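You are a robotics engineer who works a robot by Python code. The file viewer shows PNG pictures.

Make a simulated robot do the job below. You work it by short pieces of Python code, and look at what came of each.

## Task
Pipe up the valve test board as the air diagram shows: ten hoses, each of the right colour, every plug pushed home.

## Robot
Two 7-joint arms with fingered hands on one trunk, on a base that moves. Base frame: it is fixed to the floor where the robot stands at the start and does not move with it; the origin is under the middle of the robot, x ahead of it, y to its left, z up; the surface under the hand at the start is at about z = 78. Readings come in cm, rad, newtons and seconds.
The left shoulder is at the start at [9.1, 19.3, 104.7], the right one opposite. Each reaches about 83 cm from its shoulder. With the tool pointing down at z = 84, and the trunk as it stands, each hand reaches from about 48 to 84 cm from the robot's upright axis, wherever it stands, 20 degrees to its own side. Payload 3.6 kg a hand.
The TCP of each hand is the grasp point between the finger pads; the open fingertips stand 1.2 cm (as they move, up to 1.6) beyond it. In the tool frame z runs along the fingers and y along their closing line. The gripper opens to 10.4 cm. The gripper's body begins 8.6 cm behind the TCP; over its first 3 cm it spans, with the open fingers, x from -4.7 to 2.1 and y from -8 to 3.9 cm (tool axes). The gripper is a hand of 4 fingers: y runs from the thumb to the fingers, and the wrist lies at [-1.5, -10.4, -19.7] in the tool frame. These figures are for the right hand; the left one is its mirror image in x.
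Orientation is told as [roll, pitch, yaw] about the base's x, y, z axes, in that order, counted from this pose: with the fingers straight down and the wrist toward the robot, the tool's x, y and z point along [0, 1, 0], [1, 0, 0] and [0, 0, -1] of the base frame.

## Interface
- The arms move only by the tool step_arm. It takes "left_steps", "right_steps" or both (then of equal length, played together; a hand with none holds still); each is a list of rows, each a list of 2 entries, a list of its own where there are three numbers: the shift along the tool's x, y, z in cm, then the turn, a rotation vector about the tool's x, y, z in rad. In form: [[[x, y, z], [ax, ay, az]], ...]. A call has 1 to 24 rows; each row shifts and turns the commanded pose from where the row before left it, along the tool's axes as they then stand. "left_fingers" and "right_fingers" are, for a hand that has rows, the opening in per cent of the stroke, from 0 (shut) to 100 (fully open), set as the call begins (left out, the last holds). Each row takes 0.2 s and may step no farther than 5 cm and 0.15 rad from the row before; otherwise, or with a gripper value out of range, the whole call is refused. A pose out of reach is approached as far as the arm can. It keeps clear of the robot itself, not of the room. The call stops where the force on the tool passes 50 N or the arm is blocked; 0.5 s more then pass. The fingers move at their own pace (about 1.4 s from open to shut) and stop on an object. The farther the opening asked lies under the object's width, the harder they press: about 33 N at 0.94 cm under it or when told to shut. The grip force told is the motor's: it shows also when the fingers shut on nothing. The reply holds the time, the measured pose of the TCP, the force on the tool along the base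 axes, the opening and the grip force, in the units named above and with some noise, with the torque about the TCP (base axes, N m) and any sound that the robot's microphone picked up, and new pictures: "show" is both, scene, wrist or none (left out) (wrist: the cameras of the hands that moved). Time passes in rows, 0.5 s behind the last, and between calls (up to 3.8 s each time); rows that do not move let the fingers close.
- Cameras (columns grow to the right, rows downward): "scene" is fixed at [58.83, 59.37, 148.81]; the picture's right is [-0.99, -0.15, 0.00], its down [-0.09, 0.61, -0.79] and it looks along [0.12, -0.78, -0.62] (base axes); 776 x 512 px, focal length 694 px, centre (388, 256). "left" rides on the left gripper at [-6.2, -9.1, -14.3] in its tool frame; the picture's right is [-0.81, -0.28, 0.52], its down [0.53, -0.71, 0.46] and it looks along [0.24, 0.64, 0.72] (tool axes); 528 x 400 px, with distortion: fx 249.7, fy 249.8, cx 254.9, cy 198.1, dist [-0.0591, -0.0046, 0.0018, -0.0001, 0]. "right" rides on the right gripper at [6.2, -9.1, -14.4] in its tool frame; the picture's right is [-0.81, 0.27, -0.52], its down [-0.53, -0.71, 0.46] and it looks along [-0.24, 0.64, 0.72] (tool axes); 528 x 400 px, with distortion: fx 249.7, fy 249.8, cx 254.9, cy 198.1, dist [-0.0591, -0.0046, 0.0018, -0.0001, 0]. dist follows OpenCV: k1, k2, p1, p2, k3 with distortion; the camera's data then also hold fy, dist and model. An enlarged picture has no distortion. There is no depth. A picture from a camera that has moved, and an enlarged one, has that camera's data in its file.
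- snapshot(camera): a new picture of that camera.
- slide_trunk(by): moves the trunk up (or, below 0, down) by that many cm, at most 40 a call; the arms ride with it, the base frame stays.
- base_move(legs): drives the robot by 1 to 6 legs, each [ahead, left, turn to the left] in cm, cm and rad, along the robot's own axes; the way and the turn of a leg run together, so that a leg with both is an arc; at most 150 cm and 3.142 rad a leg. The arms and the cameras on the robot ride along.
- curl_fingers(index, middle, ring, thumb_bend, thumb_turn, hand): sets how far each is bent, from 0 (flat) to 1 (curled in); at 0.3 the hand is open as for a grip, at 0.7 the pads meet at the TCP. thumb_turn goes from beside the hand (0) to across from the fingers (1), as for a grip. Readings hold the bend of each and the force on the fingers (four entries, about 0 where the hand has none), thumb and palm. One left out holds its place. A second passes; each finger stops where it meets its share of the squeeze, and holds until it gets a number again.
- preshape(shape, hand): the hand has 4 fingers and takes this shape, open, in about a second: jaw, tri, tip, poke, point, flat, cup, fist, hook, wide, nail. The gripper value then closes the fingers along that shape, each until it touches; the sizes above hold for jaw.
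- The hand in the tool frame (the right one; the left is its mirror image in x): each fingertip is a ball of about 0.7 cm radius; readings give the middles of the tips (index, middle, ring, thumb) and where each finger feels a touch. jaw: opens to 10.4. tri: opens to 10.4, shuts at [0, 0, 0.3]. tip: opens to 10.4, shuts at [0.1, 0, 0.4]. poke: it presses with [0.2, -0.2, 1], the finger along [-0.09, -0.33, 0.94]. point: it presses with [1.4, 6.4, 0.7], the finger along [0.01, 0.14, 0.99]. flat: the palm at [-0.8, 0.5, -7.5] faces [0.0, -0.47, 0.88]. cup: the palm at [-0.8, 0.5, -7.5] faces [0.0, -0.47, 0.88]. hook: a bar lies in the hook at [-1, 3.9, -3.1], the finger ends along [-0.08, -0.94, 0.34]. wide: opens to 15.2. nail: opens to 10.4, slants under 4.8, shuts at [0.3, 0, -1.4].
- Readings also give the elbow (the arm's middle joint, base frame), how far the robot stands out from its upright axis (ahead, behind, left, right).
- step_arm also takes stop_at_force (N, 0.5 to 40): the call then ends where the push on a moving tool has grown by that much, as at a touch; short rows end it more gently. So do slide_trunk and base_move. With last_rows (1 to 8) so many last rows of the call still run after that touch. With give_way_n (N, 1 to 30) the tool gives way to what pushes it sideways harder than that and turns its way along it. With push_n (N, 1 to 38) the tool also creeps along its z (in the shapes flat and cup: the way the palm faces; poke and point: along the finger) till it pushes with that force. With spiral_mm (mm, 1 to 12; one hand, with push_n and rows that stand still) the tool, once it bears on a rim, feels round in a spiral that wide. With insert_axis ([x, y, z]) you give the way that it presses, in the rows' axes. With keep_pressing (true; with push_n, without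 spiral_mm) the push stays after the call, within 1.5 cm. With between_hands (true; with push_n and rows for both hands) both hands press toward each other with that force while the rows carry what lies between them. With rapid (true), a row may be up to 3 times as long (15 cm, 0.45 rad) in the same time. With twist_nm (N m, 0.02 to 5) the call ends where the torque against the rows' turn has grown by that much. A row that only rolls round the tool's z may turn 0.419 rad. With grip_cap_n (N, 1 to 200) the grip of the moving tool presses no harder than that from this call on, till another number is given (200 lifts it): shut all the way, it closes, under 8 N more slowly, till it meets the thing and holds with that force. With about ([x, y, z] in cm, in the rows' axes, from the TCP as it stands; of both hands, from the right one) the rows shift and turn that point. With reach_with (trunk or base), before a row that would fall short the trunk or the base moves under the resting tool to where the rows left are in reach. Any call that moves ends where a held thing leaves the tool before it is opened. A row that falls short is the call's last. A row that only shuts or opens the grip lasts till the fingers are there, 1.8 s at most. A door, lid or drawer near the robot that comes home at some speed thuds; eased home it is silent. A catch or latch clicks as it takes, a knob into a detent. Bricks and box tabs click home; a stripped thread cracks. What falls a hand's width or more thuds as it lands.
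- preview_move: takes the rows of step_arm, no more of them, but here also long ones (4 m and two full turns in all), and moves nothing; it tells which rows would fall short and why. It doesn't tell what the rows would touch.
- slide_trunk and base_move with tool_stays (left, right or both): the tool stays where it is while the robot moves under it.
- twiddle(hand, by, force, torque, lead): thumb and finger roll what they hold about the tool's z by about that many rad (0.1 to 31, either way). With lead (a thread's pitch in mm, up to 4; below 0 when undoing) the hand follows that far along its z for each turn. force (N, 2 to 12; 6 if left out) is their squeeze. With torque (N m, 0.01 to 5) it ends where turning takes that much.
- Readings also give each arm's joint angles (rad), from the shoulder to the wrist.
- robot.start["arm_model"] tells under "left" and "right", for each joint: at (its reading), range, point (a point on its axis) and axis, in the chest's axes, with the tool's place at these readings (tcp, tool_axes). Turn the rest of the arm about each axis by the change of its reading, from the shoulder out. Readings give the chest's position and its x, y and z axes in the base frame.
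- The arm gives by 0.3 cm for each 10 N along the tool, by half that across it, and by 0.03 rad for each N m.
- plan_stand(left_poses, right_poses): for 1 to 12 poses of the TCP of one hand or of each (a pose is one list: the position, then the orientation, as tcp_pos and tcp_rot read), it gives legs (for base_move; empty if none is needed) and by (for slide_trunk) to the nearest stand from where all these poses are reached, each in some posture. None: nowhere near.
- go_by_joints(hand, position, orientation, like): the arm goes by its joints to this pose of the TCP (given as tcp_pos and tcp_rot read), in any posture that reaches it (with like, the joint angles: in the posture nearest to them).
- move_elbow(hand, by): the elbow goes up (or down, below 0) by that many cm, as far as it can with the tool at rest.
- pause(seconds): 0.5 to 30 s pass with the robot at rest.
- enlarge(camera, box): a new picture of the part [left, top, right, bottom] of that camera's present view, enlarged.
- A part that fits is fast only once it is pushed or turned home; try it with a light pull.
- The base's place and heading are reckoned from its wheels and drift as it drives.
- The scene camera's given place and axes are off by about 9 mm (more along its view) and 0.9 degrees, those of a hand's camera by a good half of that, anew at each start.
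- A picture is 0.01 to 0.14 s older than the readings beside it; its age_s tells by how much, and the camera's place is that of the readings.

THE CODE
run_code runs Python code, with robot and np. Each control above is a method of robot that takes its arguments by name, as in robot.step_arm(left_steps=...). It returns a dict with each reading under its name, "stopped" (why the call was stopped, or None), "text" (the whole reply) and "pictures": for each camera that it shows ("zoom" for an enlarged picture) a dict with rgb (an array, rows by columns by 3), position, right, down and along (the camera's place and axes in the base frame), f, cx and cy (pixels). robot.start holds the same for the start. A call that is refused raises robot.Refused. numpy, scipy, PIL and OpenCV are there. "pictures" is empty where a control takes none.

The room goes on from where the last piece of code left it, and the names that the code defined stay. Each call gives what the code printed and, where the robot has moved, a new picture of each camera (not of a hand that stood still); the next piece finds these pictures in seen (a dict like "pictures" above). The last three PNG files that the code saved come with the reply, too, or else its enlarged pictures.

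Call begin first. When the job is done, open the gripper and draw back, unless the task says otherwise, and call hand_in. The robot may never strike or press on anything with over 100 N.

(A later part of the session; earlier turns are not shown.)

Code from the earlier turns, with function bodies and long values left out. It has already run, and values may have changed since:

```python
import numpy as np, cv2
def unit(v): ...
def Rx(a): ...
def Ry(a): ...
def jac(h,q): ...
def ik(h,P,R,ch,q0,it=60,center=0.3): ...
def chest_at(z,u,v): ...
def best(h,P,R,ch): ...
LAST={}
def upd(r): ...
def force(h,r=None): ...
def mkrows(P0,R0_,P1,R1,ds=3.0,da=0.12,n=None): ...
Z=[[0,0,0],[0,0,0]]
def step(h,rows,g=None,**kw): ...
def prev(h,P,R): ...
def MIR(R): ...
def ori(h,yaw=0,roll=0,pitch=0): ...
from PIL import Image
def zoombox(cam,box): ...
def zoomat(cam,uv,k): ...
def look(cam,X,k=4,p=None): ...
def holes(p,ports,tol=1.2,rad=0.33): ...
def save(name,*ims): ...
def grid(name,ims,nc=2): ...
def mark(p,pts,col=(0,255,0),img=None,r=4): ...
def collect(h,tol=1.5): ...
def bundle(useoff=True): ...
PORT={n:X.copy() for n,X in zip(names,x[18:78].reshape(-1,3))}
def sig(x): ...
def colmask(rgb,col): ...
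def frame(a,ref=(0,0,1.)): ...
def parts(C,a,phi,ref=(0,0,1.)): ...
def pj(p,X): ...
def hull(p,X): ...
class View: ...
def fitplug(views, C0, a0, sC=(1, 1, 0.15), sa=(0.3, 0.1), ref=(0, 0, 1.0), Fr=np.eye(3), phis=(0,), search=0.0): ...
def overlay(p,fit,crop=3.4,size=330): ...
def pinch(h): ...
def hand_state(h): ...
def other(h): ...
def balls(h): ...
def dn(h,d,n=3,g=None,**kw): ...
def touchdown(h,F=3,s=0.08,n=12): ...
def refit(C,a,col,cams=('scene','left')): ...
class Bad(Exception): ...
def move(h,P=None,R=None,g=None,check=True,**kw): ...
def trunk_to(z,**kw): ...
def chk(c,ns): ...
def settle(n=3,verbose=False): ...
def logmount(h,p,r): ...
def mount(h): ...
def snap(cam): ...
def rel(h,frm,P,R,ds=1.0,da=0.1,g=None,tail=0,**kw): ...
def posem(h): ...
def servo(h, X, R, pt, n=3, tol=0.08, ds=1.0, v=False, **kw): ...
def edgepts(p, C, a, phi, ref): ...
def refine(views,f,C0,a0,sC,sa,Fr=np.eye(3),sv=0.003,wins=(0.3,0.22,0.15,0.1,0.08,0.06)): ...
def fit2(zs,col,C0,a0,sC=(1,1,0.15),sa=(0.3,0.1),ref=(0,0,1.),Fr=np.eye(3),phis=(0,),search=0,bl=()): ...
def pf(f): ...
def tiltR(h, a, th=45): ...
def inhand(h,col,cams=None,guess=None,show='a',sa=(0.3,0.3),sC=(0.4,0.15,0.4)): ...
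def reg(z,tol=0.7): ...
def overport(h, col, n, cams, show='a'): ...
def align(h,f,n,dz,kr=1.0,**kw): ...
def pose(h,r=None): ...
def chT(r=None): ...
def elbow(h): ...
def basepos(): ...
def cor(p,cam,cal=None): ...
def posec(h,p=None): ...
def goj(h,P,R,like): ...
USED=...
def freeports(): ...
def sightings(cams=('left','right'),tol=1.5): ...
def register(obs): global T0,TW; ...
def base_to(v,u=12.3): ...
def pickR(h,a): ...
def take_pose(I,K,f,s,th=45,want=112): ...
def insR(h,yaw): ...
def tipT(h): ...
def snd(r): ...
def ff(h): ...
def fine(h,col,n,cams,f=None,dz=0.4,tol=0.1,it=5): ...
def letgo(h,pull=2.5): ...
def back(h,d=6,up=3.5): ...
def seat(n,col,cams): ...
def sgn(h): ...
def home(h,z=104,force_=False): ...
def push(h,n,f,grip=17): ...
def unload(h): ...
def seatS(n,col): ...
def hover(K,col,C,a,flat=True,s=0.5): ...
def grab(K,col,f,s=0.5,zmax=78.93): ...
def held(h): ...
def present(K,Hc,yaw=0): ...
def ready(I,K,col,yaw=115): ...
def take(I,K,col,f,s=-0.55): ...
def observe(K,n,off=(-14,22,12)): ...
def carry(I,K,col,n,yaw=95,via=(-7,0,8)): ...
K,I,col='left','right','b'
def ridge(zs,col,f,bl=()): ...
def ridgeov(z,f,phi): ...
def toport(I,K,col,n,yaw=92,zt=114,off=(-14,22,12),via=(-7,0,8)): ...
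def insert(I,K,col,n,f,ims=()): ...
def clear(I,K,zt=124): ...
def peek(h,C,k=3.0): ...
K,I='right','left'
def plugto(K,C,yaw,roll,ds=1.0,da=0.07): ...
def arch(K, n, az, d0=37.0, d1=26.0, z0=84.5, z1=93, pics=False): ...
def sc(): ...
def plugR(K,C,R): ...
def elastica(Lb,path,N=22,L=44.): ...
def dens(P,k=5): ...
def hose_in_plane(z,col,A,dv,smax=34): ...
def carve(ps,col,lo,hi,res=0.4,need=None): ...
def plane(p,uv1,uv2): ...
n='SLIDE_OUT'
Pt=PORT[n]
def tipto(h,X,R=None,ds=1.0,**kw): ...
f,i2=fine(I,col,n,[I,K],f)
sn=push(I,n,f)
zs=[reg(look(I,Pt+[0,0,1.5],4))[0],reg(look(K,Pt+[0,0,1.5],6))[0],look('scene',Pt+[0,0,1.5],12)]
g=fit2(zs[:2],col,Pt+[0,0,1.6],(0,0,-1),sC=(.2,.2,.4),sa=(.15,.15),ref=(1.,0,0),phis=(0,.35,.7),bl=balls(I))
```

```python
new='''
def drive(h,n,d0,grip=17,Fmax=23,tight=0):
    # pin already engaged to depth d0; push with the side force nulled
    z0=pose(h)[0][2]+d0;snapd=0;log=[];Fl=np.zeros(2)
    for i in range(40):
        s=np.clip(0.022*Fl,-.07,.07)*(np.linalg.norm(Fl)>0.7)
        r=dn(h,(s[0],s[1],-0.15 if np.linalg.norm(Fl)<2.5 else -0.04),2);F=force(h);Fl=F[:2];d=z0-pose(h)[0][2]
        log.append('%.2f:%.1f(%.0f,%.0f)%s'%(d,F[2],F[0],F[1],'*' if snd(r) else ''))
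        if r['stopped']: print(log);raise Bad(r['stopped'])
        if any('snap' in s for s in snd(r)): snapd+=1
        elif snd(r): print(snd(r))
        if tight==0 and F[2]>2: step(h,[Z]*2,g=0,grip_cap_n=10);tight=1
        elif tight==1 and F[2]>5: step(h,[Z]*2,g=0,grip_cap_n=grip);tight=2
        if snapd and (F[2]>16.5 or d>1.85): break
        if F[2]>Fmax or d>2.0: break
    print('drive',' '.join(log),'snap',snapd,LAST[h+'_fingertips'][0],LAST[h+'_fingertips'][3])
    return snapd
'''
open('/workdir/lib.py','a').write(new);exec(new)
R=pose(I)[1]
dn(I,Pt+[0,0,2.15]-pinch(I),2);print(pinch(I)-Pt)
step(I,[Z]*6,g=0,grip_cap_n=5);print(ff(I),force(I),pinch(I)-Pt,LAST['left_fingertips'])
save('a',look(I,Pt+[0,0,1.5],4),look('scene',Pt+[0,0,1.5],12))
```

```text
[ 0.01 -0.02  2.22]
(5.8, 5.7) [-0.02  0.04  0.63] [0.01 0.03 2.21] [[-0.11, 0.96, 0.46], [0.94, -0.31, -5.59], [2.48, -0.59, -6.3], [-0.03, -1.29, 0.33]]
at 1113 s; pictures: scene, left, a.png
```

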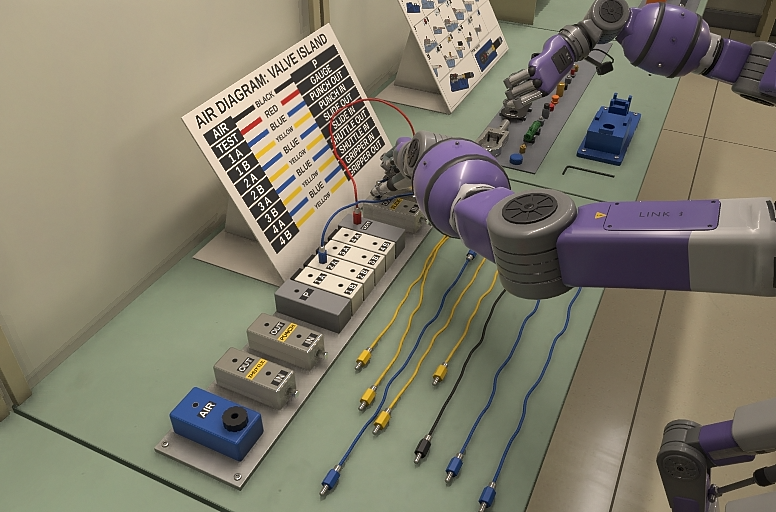

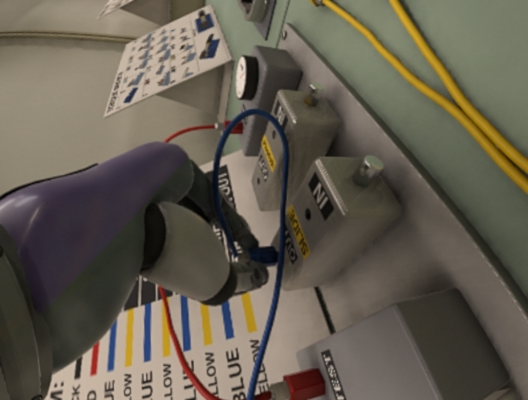

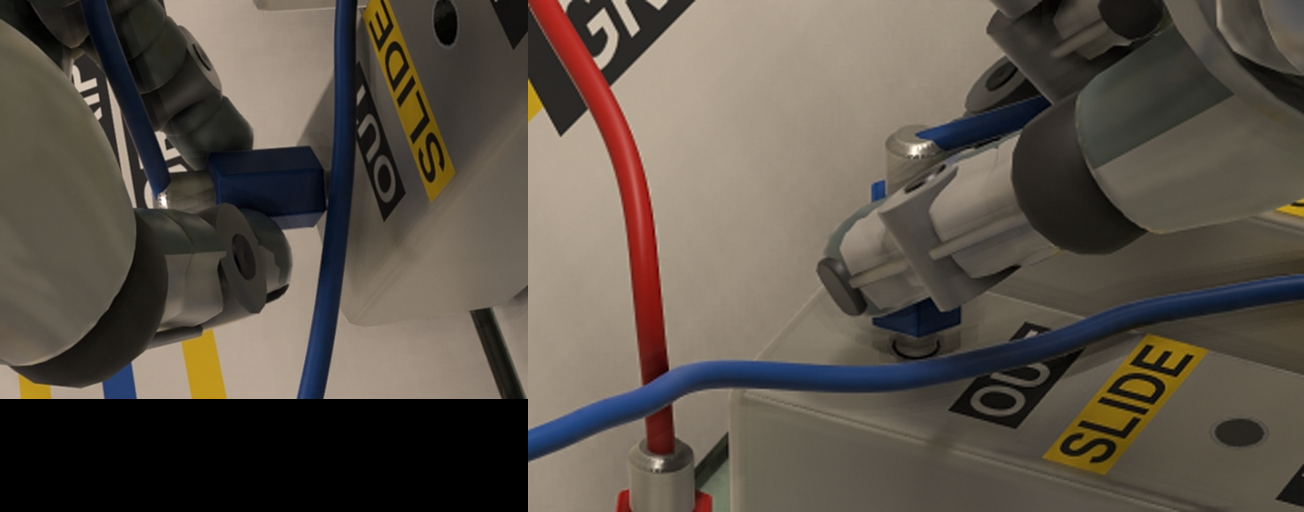

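```python
sn=drive(I,n,0.7)
if sn:
    unload(I);back(I);USED[n]=col
    g,i3,zs=seat(n,col,[I,K]);save('a',*i3,seatS(n,col))
else: save('a',look(I,Pt+[0,0,1.5],4),look('scene',Pt+[0,0,1.5],12))
```

```text
drive 0.73:1.3(0,-0) 0.77:4.5(-0,-0) 0.83:5.4(-0,0) 0.96:6.7(-2,1) 1.01:8.6(0,-0) 1.03:9.5(-0,-1) 1.00:11.5(-1,-0) 1.27:14.1(-1,1) 1.20:14.8(-1,1) 1.27:17.5(-2,1) 1.45:18.1(-1,1) 1.49:17.8(-1,1) 1.52:19.1(-1,1) 1.61:20.6(-1,1) 1.74:21.4(-2,1) 1.87:21.5(-1,0) 1.93:22.8(-1,0) 2.02:23.1(-1,0) snap 0 [-0.04, 1.05, 0.56] [1.09, -0.86, 0.15]
at 1127 s; pictures: scene, left, a.png
```

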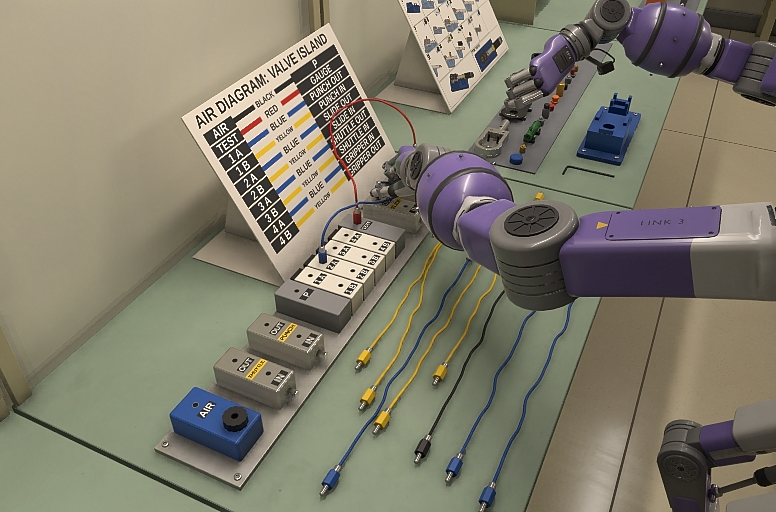

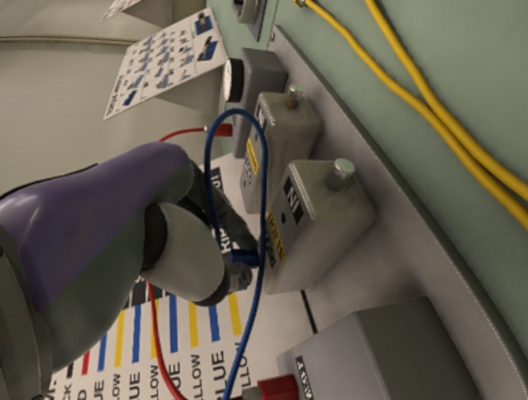

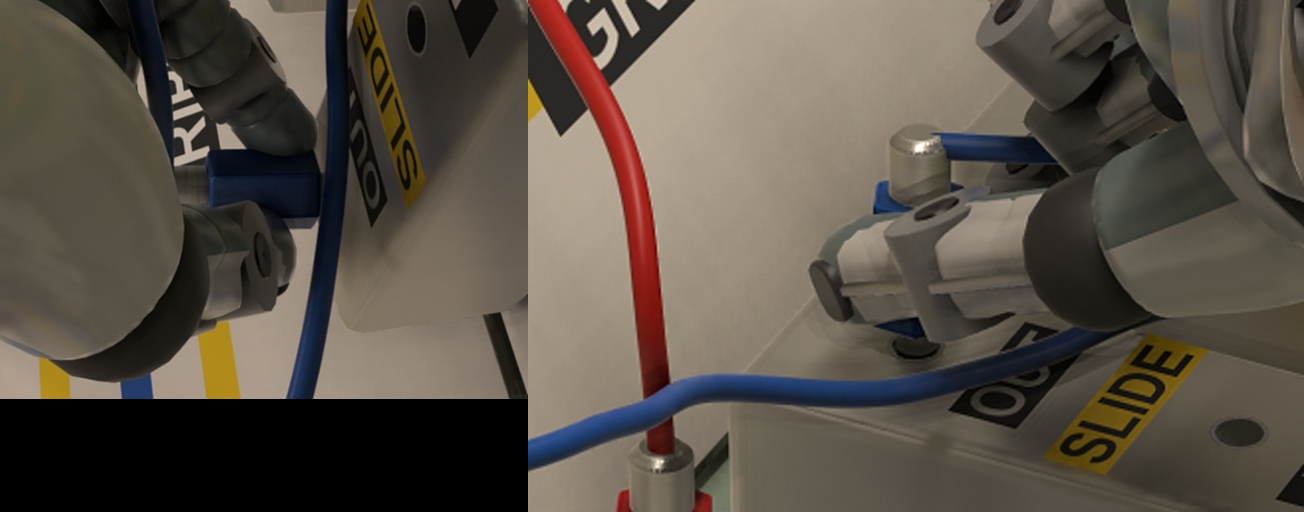

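```python
ims=[]
for i in range(6):
    r=dn(I,(0,0.07,0),3);print(force(I),snd(r),pinch(I)-Pt,ff(I))
    if i%2==1 or snd(r): ims.append(look(I,Pt+[0,0,1.5],4))
    if snd(r) or force(I)[1]<-5: break
save('a',*ims)
```

```text
[-1.34 -0.52 22.65] [] [ 0.02 -0.03  1.35] (18.6, 19.9)
[-1.28 -0.56 22.28] [] [ 0.02 -0.03  1.35] (18.6, 20.0)
[-1.58 -0.38 22.18] [] [ 0.01 -0.03  1.34] (18.7, 20.0)
[-0.61 -2.39 21.99] [] [-0.01 -0.    1.33] (19.5, 19.2)
[-1.15 -2.72 21.53] [] [-0.    0.01  1.33] (20.2, 19.1)
[-1.19 -4.33 19.56] [] [-0.12  0.19  1.03] (26.1, 17.4)
at 1133 s; pictures: scene, a.png
```

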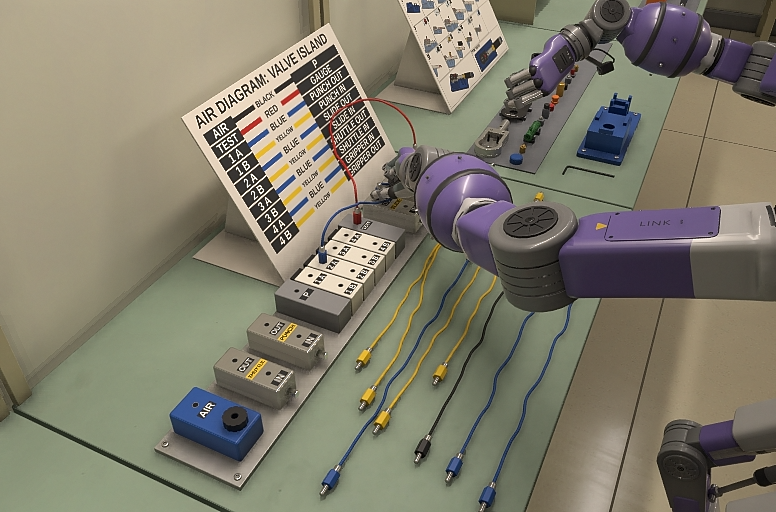

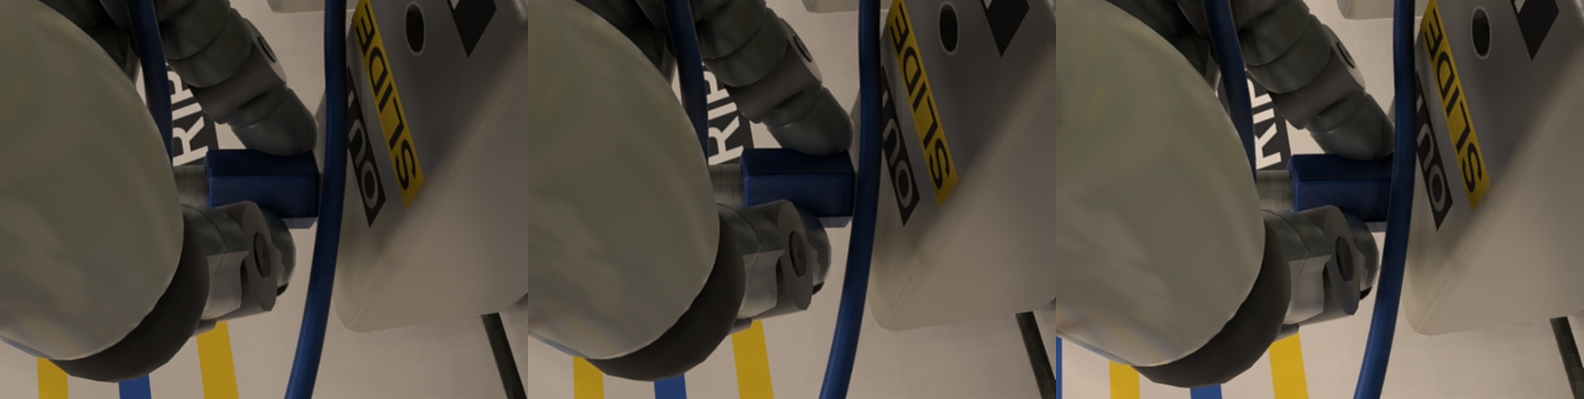

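```python
print([ (k,v) for k,v in LAST.items() if 'torq' in k])
for i in range(10):
    F=force(I)
    if F[2]<4 and np.linalg.norm(F[:2])<1.2: break
    dn(I,(float(np.clip(0.03*F[0],-.12,.12)),float(np.clip(0.03*F[1],-.12,.12)),float(np.clip(0.03*(F[2]-2),0,0.3))),3);print(force(I),[ v for k,v in LAST.items() if 'torq' in k and 'left' in k],snd(LAST))
step(I,[Z]*3,g=17)
dn(I,Pt+[0,0,1.85]-pinch(I),2)
T=[]
for i in range(5):
    step(I,[Z]*2);T.append(LAST['left_torque'])
print(np.array(T)*100);print(LAST['text'][:900])
zs=[reg(look(I,Pt+[0,0,1.5],4))[0],reg(look(K,Pt+[0,0,1.5],6))[0],look('scene',Pt+[0,0,1.5],12)]
g=fit2(zs[:2],col,Pt+[0,0,1.3],(0,0,-1),sC=(.2,.2,.4),sa=(.15,.15),ref=(1.,0,0),phis=(0,.35,.7),bl=balls(I));print(g['C']-Pt,g['a'],g['inl'],pinch(I)-Pt)
save('a',*[z['rgb'] for z in zs])
```

```text
[]
[-1.13 -3.56 15.77] [] []
[-0.94 -2.86 10.05] [] []
[-1.04 -1.66  7.58] [] []
[-0.27 -1.1   5.78] [] []
[ 0.41 -1.32  4.38] [] []
[-0.52 -0.8   3.3 ] [] []
Traceback (most recent call last):
  File "code113", line 10, in <module>
    step(I,[Z]*2);T.append(LAST['left_torque'])
                           ~~~~^^^^^^^^^^^^^^^
KeyError: 'left_torque'
at 1142 s; pictures: scene, left
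```

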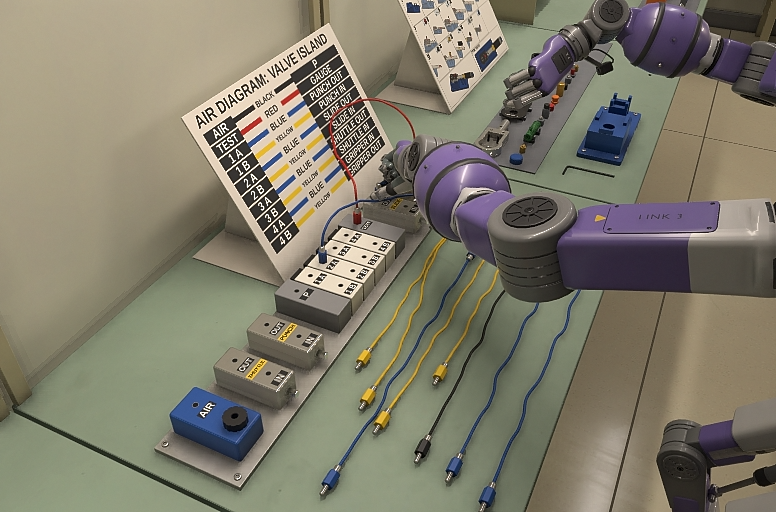

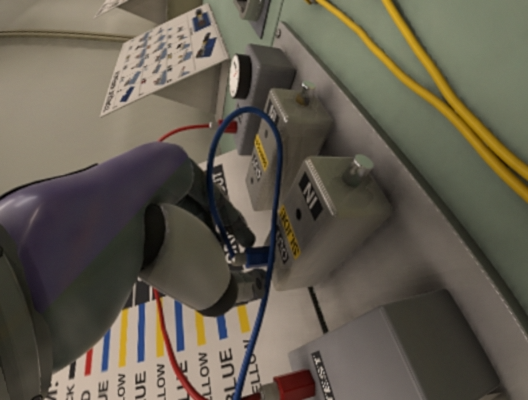

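```python
print(list(LAST.keys()));print(LAST['text'][:1100])
zs=[reg(look(I,Pt+[0,0,1.5],4))[0],reg(look(K,Pt+[0,0,1.5],6))[0],look('scene',Pt+[0,0,1.5],12)]
g=fit2(zs[:2],col,Pt+[0,0,1.3],(0,0,-1),sC=(.2,.2,.4),sa=(.15,.15),ref=(1.,0,0),phis=(0,.35,.7),bl=balls(I));print(g['C']-Pt,g['a'],g['inl'],pinch(I)-Pt)
save('a',*[z['rgb'] for z in zs])
```

```text
['stopped', 'text', 't', 'left_tcp_pos', 'left_tcp_rot', 'left_force', 'left_mean force', 'left_moment', 'left_grip_width', 'left_grasp_force', 'left_shape', 'left_bend', 'left_finger forces', 'left_fingertips', 'left_joint angles', 'left_elbow', 'right_tcp_pos', 'right_tcp_rot', 'right_force', 'right_mean force', 'right_moment', 'right_grip_width', 'right_grasp_force', 'right_shape', 'right_bend', 'right_finger forces', 'right_fingertips', 'right_joint angles', 'right_elbow', "left joints allow a turn about the tool's z of", 'trunk travel left (down, up)', 'robot x, y, heading', 'stands out', 'chest position', 'chest axes']
t: 1141.7
left_tcp_pos: [74.54, -40.87, 84.47]
left_tcp_rot: [0.792, -0.046, -1.778]
left_force: [0.5, 0.1, 0.6]
left_mean force: [-0.15, 0.43, -0.39]
left_moment: [-0.04, 0.03, 0.0]
left_grip_width: 1.99
left_grasp_force: 0.1
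left_shape: tip
left_bend: [0.63, 0.93, 0.95, 0.62, 1.0]
left_finger forces: [0.0, 0.0, 0.0, 0.1, 0.0, 0.1]
left_fingertips: [[-0.09, 1.65, 0.34], [0.86, -0.33, -4.69], [2.53, -0.68, -5.48], [0.0, -1.89, 0.29]]
left_joint angles: [1.792, 0.133, -1.527, 1.033, 0.99, -0.431, -0.628]
left_elbow: [50.96, -1.97, 104.4]
right_tcp_pos: [55.09, -57.87, 94.76]
right_tcp_rot: [-0.966, -0.004, 1.443]
right_force: [0.2, -0.4, 0.0]
right_mean force: [0.16, -0.07, -0.13]
right_moment: [0.04, 0.0, -0.05]
right_grip_width: 2.53
right_grasp_force: 0.0
right_shape: nail
right_bend: [0.71, 0.93, 0.95, 0.5, 1.0]
right_finger forces: [0.0, 0.1, 0.0, 0.0, 0.1, 0.0]
right_fingertips: [[0.18, 1.96, -1.38], [-0.9, -0.42, -4.74], [-2.5, -0.69, -5.5], [0.29, -2.11, -1.5]]
right_joint angles: [0.869, 1.115, -0.154, 1.686, 1.93, -1.004, -2.035]
right_elbow: [10.69, -60.53, 101.25]
left joi
[ 0.01 -0.1   1.24] [ 0.   -0.02 -1.  ] [43. 21.] [0.01 0.11 1.59]
at 1142 s; pictures: a.png
```

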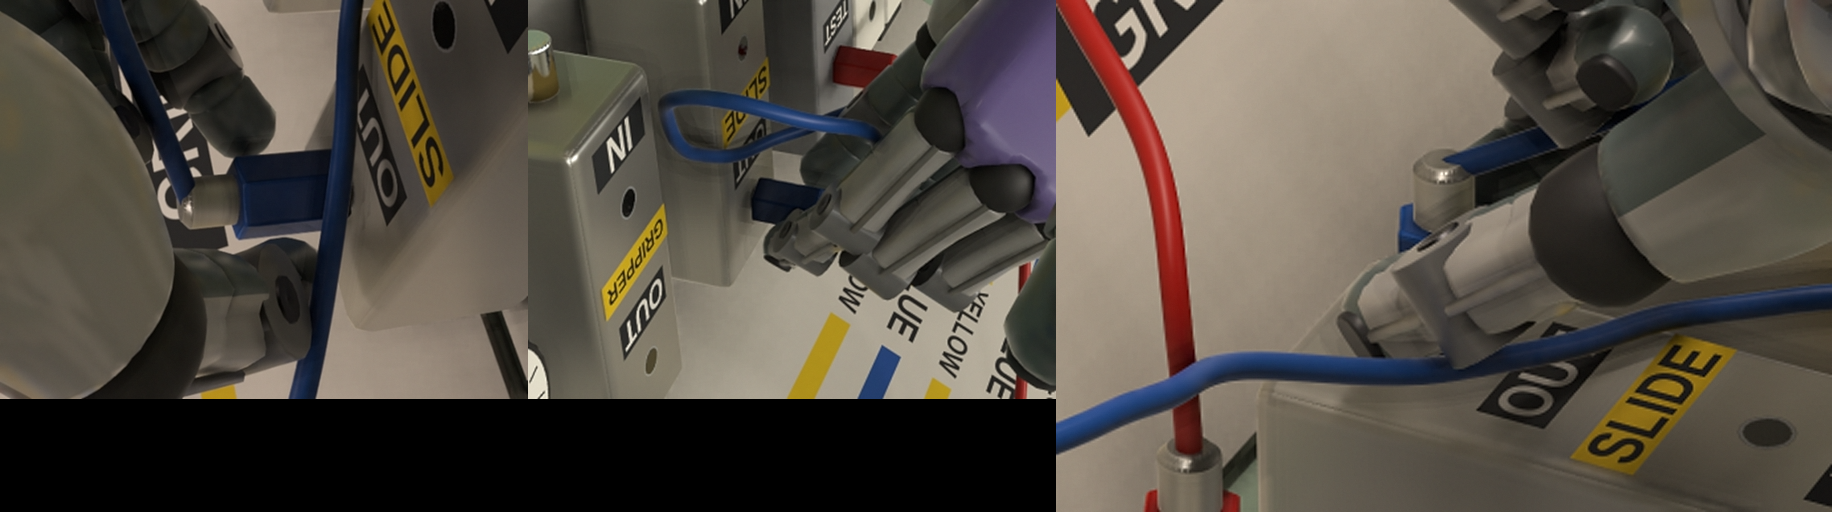

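```python
new='''
def drive(h,n,d0,grip=17,Fmax=24,tight=0,bias=0.2):
    # pin already engaged to depth d0; the index carries most of the load, so lean toward the thumb
    z0=pose(h)[0][2]+d0;snapd=0;log=[];Fl=np.zeros(2);R=pose(h)[1];y=unit(R[:2,1]);x=np.array([y[1],-y[0]])
    for i in range(40):
        s=np.clip(0.03*Fl,-.09,.09)*(np.linalg.norm(Fl)>0.5)
        r=dn(h,(s[0],s[1],-0.15 if np.linalg.norm(Fl)<1.8 else -0.04),2);F=force(h);d=z0-pose(h)[0][2]
        Fl=F[:2]-bias*np.clip(F[2],0,20)*y
        log.append('%.2f:%.1f(%.0f,%.0f)%s'%(d,F[2],F[:2]@x,F[:2]@y,'*' if snd(r) else ''))
        if r['stopped']: print(log);raise Bad(r['stopped'])
        if any('snap' in s for s in snd(r)): snapd+=1
        elif snd(r): print(snd(r))
        if tight==0 and F[2]>2: step(h,[Z]*2,g=0,grip_cap_n=10);tight=1
        elif tight==1 and F[2]>5: step(h,[Z]*2,g=0,grip_cap_n=grip);tight=2
        if snapd and (F[2]>16.5 or d>1.95): break
        if F[2]>Fmax or d>2.1: break
    print('drive',' '.join(log),'snap',snapd,LAST[h+'_fingertips'][0],LAST[h+'_fingertips'][3])
    return snapd
'''
open('/workdir/lib.py','a').write(new);exec(new)
dn(I,Pt+[0,0.05,1.85]-pinch(I),2);print(pinch(I)-Pt)
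step(I,[Z]*6,g=0,grip_cap_n=5);print(ff(I),force(I),pinch(I)-Pt);held(I)
sn=drive(I,n,1.06)
if sn:
    unload(I);back(I);USED[n]=col
    g,i3,zs=seat(n,col,[I,K]);save('a',*i3,seatS(n,col))
else: save('a',look(I,Pt+[0,0,1.5],4),look('scene',Pt+[0,0,1.5],12))
```

```text
[-0.04  0.18  2.01]
(4.2, 5.6) [-0.22  0.97  0.29] [-0.04  0.21  1.96]
drive 1.19:2.7(0,-1) 1.26:4.7(1,-1) 1.27:5.1(0,-0) 1.37:6.7(0,-0) 1.39:8.2(1,-0) 1.35:8.2(0,2) 1.36:8.2(-0,2) 1.46:9.1(-0,1)* 1.47:9.0(0,1) 1.66:12.0(0,1) 1.67:12.7(1,0) 1.56:13.0(-0,1) 1.57:13.9(-0,2) 1.84:14.9(0,2) 1.81:17.4(1,1) snap 1 [-0.14, 1.18, 0.46] [0.49, -1.0, 0.2]
seat SLIDE_OUT hex centre over the port [-0.01 -0.01  1.  ] [27. 44.]
seat (scene) SLIDE_OUT [-0.01 -0.01  0.96] [40.]
at 1164 s; pictures: scene, left, a.png
```

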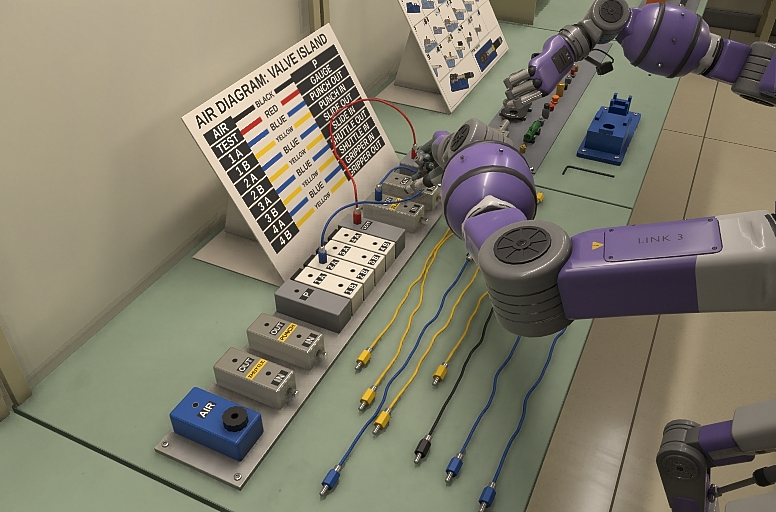

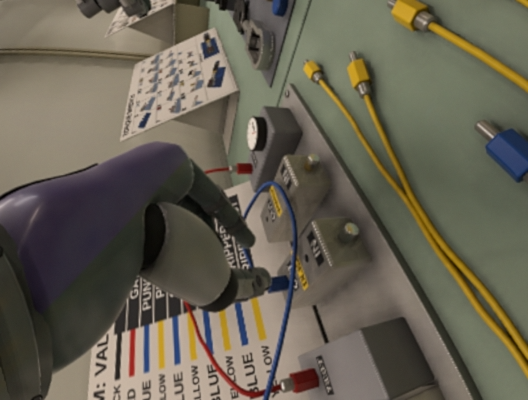

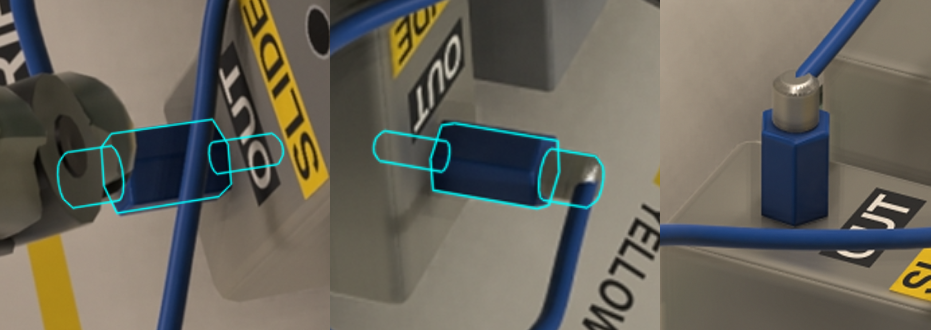

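```python
P,R=pose(I);move(I,P+[-7,2,4],ori(I,92,-45,0),ds=1.5,quiet=True)
ps=[look('scene',[82,-13,86],3),snap(I),look(K,[82,-15,85],1.7)]
pts=carve(ps,'b',(72,-34,82),(90,5,100),0.3)
print(len(pts))
import matplotlib;matplotlib.use('Agg');import matplotlib.pyplot as plt
def plot3(pts,name='b'):
    fig,ax=plt.subplots(2,1,figsize=(9,7));ax[0].scatter(-pts[:,1],pts[:,0],c=pts[:,2],s=4);ax[1].scatter(-pts[:,1],pts[:,2],c=pts[:,0],s=4)
    for k,X in PORT.items():
        if pts[:,1].min()-3<X[1]<pts[:,1].max()+3: ax[0].plot(-X[1],X[0],'r+')
    for a_ in ax: a_.set_aspect('equal');a_.grid()
    fig.savefig(name+'.png');plt.close(fig)
plot3(pts);save('a',*ps)
```

```text
1298
Traceback (most recent call last):
  File "code116", line 5, in <module>
    import matplotlib;matplotlib.use('Agg');import matplotlib.pyplot as plt
    ^^^^^^^^^^^^^^^^^
ModuleNotFoundError: No module named 'matplotlib'
at 1166 s; pictures: scene, left, 1863_zoom.png, 1866_zoom.png
```

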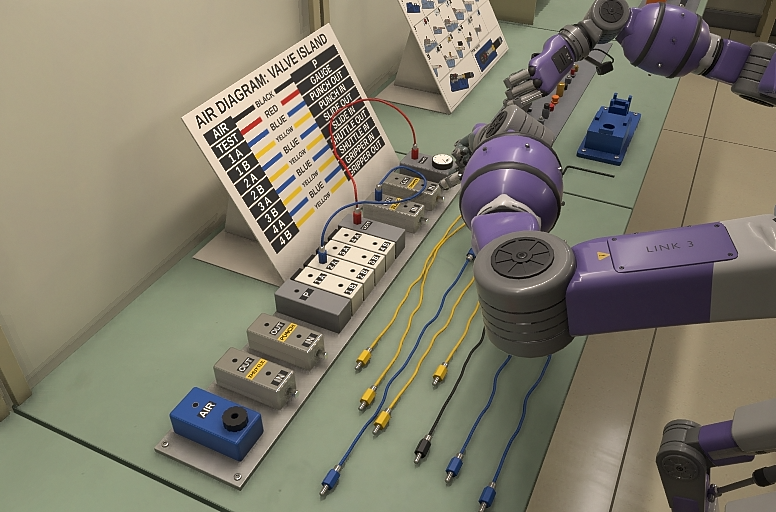

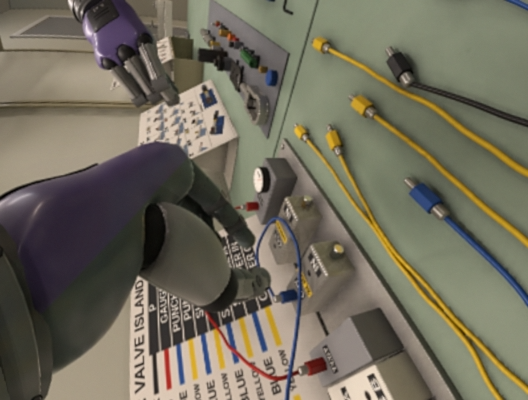

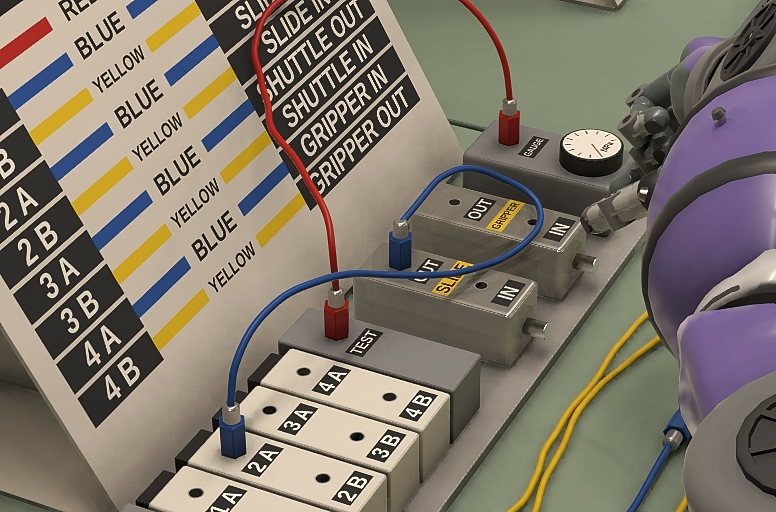

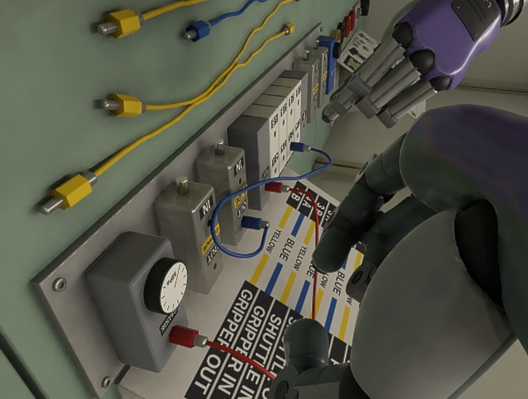

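```python
new='''
def plot3(sets,name='b',v0=-38,v1=38,k=22):
    W=int((v1-v0)*k);top=np.full((int(22*k),W,3),255,np.uint8);side=np.full((int(24*k),W,3),255,np.uint8)
    fx=lambda v:int((v1-v)*k);fu=lambda u:int((92-u)*k);fz=lambda z:int((103-z)*k)
    for v in range(int(np.ceil(v0/5))*5,int(v1),5):
        for im in (top,side): cv2.line(im,(fx(v),0),(fx(v),9999),(215,215,215),1);cv2.putText(im,str(v),(fx(v)+2,12),0,.4,(0,0,0))
    for u in range(70,92,5): cv2.line(top,(0,fu(u)),(W,fu(u)),(215,215,215),1);cv2.putText(top,'u%d'%u,(2,fu(u)-2),0,.4,(0,0,0))
    for z in range(80,103,5): cv2.line(side,(0,fz(z)),(W,fz(z)),(215,215,215),1);cv2.putText(side,'z%d'%z,(2,fz(z)-2),0,.4,(0,0,0))
    for c,pts in sets.items():
        cc=dict(b=(30,60,200),y=(220,180,0),r=(220,0,0),k=(0,0,0))[c]
        for p in pts: cv2.circle(top,(fx(p[1]),fu(p[0])),2,cc,-1);cv2.circle(side,(fx(p[1]),fz(p[2])),2,cc,-1)
    for n_,X in PORT.items(): cv2.circle(top,(fx(X[1]),fu(X[0])),int(.35*k),(0,160,0),2);cv2.circle(side,(fx(X[1]),fz(X[2])),3,(0,160,0),2)
    Image.fromarray(np.vstack([top,side])).save(name+'.png')
'''
open('/workdir/lib.py','a').write(new);exec(new)
plot3({'b':pts,'r':carve(ps,'r',(80,-36,82),(92,-5,103),0.3)},'a',-36,8)
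```

```text
at 1166 s; pictures: a.png
```

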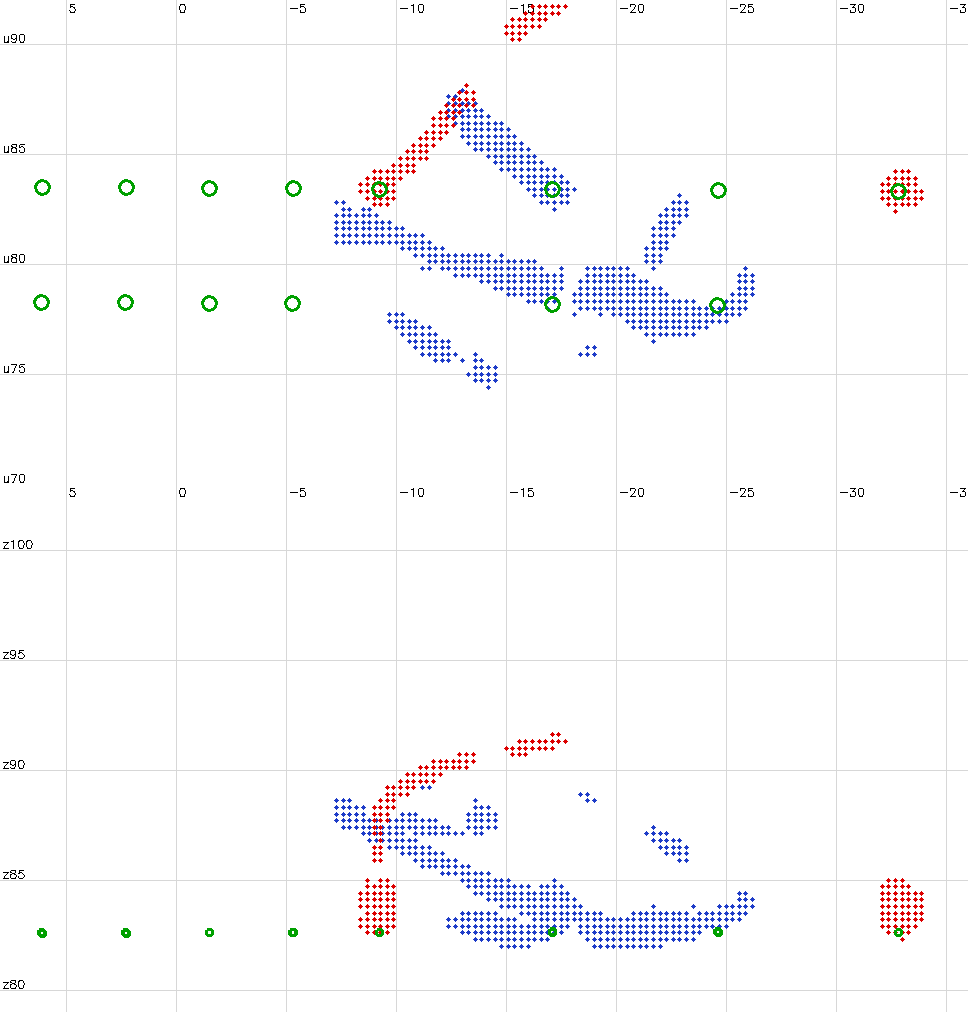

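```python
H=np.array([80.0,-13.3,85.4]);R=ori(I,19,0,-15)
print(R[:,2],R[:,1])
step(I,[Z],g=24)
move(I,H+[-4,0,9],R,quiet=True)
move(I,H-3.2*R[:,2],R,ds=1.5)
ps=[look('scene',H,6),look(I,H,2.5),look(K,H,3)]
pp=carve([look('scene',[82,-13,86],3),look(I,H,1.5),look(K,[82,-15,85],1.7)],'b',(77,-14,83),(83,-12.5,89),0.15);print(len(pp),pp.mean(0) if len(pp) else None)
save('a',*[mark(p,[H]) for p in ps])
```

```text
[ 0.24 -0.08 -0.97] [ 0.91 -0.31  0.26]
left at [ 79.21 -12.96  88.48] err 0.07 0.001 F [-0.14 -0.57  0.5 ] elb [47.47 15.24 99.49] q [ 1.6   0.2  -1.08  1.38  0.44 -1.08  0.72]
358 [ 79.88 -13.41  85.08]
at 1171 s; pictures: scene, left, a.png
```

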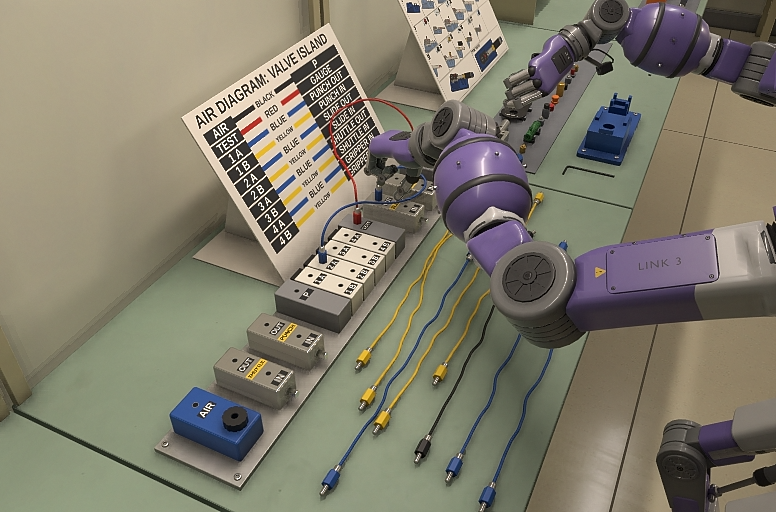

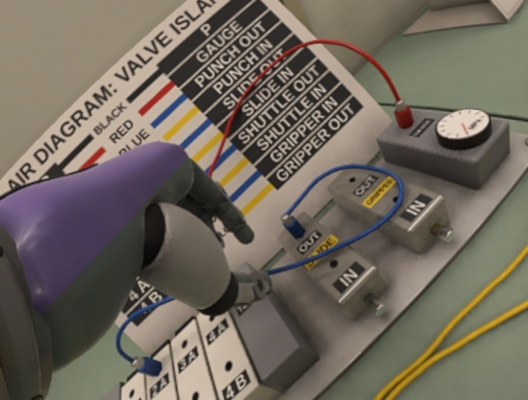

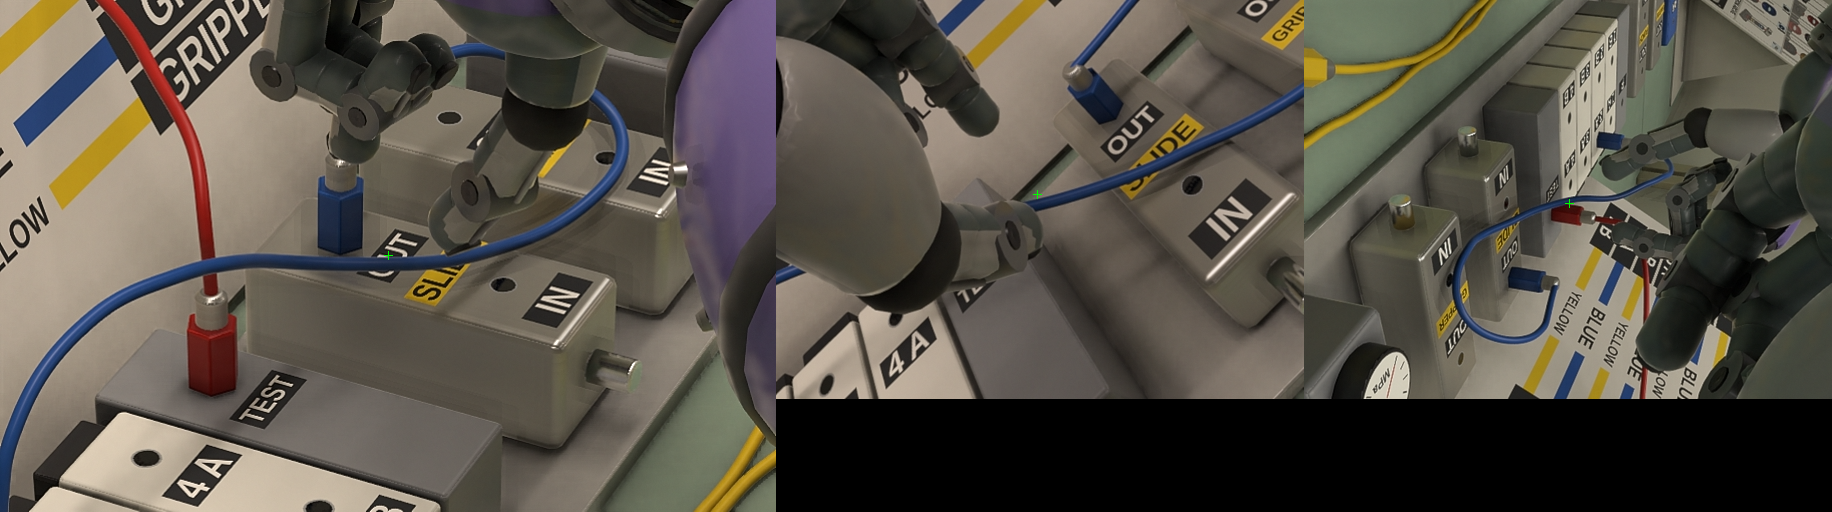

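```python
H=np.array([79.9,-13.3,85.1])
move(I,H+1.2*R[:,2],R,ds=1.0,stop_at_force=3,quiet=True);print(LAST['stopped'])
step(I,[Z]*5,g=2,grip_cap_n=3);print(ff(I),LAST['left_fingertips'])
ims=[look('scene',H,6)]
move(I,[80.5,-12,91],R,ds=1.0,stop_at_force=2.5,quiet=True);print(LAST['stopped'],force(I));ims.append(look('scene',[83,-12,90],3))
move(I,[83,-10,96.5],R,ds=1.0,stop_at_force=2.5,quiet=True);print(LAST['stopped'],force(I));ims.append(look('scene',[83,-12,90],3));ims.append(snap(I))
grid('a',ims,2)
```

```text
None
(0.0, 0.0) [[-0.1, 0.84, 0.42], [0.93, -0.4, -4.7], [2.5, -0.65, -5.52], [0.02, -1.08, 0.34]]
None [-0.62 -0.71  0.2 ]
None [-0.18  0.57 -0.7 ]
at 1181 s; pictures: scene, left, a.png
```

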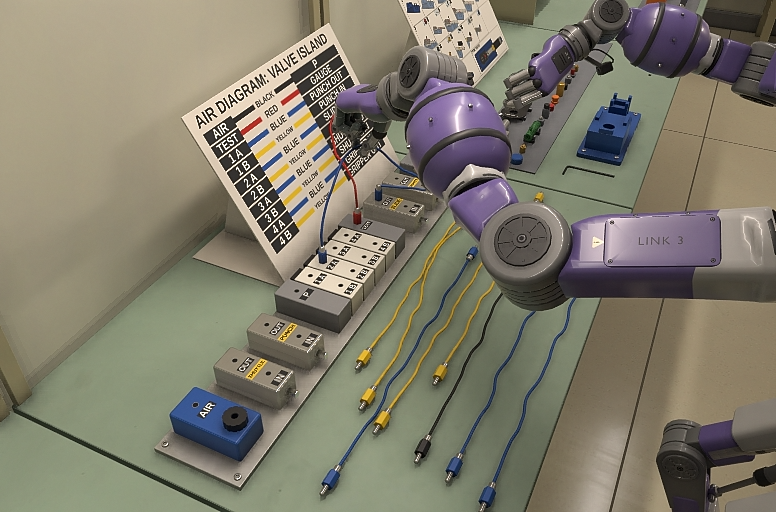

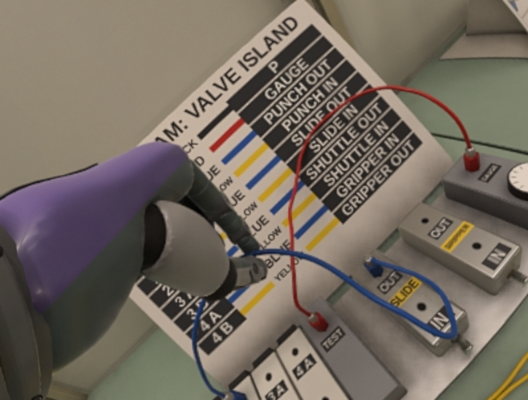

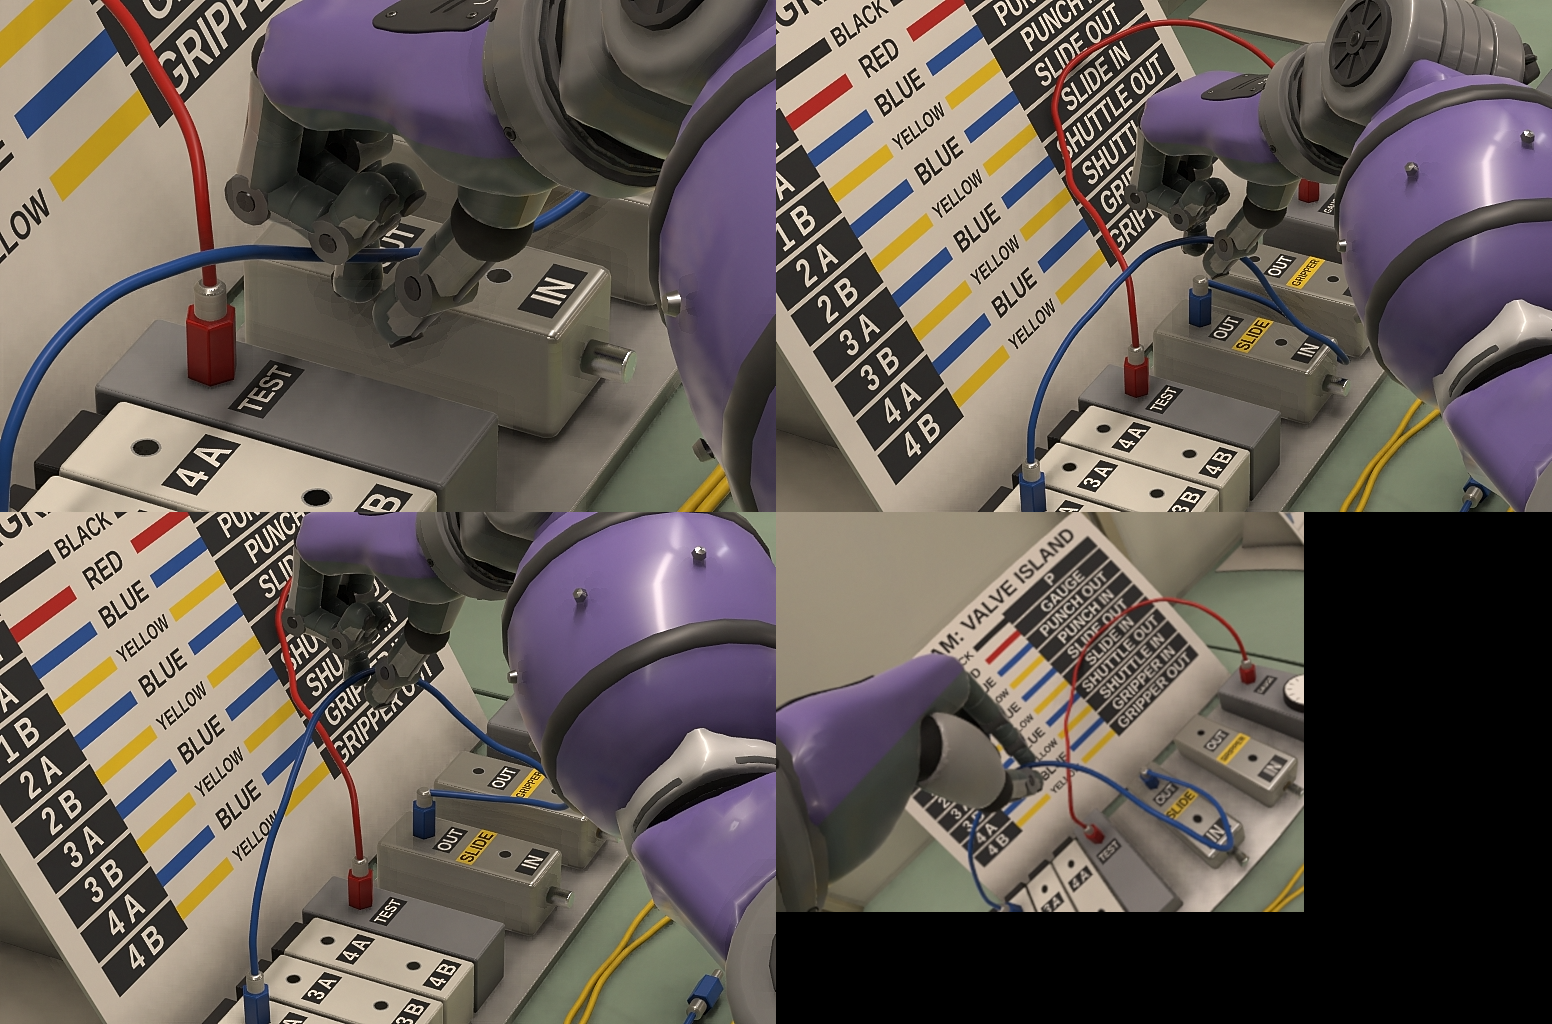

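```python
ims=[]
for X in ([84,-14,100.5],[88,-15,99.5],[91,-15,96.5]):
    move(I,X,R,ds=1.0,stop_at_force=2.0,quiet=True);print(LAST['stopped'],force(I));ims+=[cv2.resize(look('scene',[85,-12,92],3)['rgb'],None,fx=.78,fy=.78,interpolation=cv2.INTER_AREA),snap(I)['rgb']]
    if LAST['stopped']: break
grid('a',ims,2)
```

```text
None [ 0.17  0.47 -0.3 ]
None [-0.13 -0.25 -0.5 ]
Traceback (most recent call last):
  File "code120", line 3, in <module>
    move(I,X,R,ds=1.0,stop_at_force=2.0,quiet=True);print(LAST['stopped'],force(I));ims+=[cv2.resize(look('scene',[85,-12,92],3)['rgb'],None,fx=.78,fy=.78,interpolation=cv2.INTER_AREA),snap(I)['rgb']]
    ~~~~^^^^^^^^^^^^^^^^^^^^^^^^^^^^^^^^^^^^^^^^^^^
Bad: reach left [ 91.  -15.   96.5]: left hand would fall short: row 7, 8 (row 7: the arm is stretched; short by 0.3 cm and 0.0 rad; the last pose is in reach with the trunk moved by -5.0 cm; with reach_with the robot looks for a place from which the rows are in reach)
left fingertips at the last pose, as now bent (base frame): [[83.4, -41.5, 96.3], [82.0, -39.2, 100.9], [82.5, -37.6, 101.6], [82.1, -40.5, 95.9]]
at 1186 s; pictures: scene, left, 1904_zoom.png, 1909_zoom.png
```

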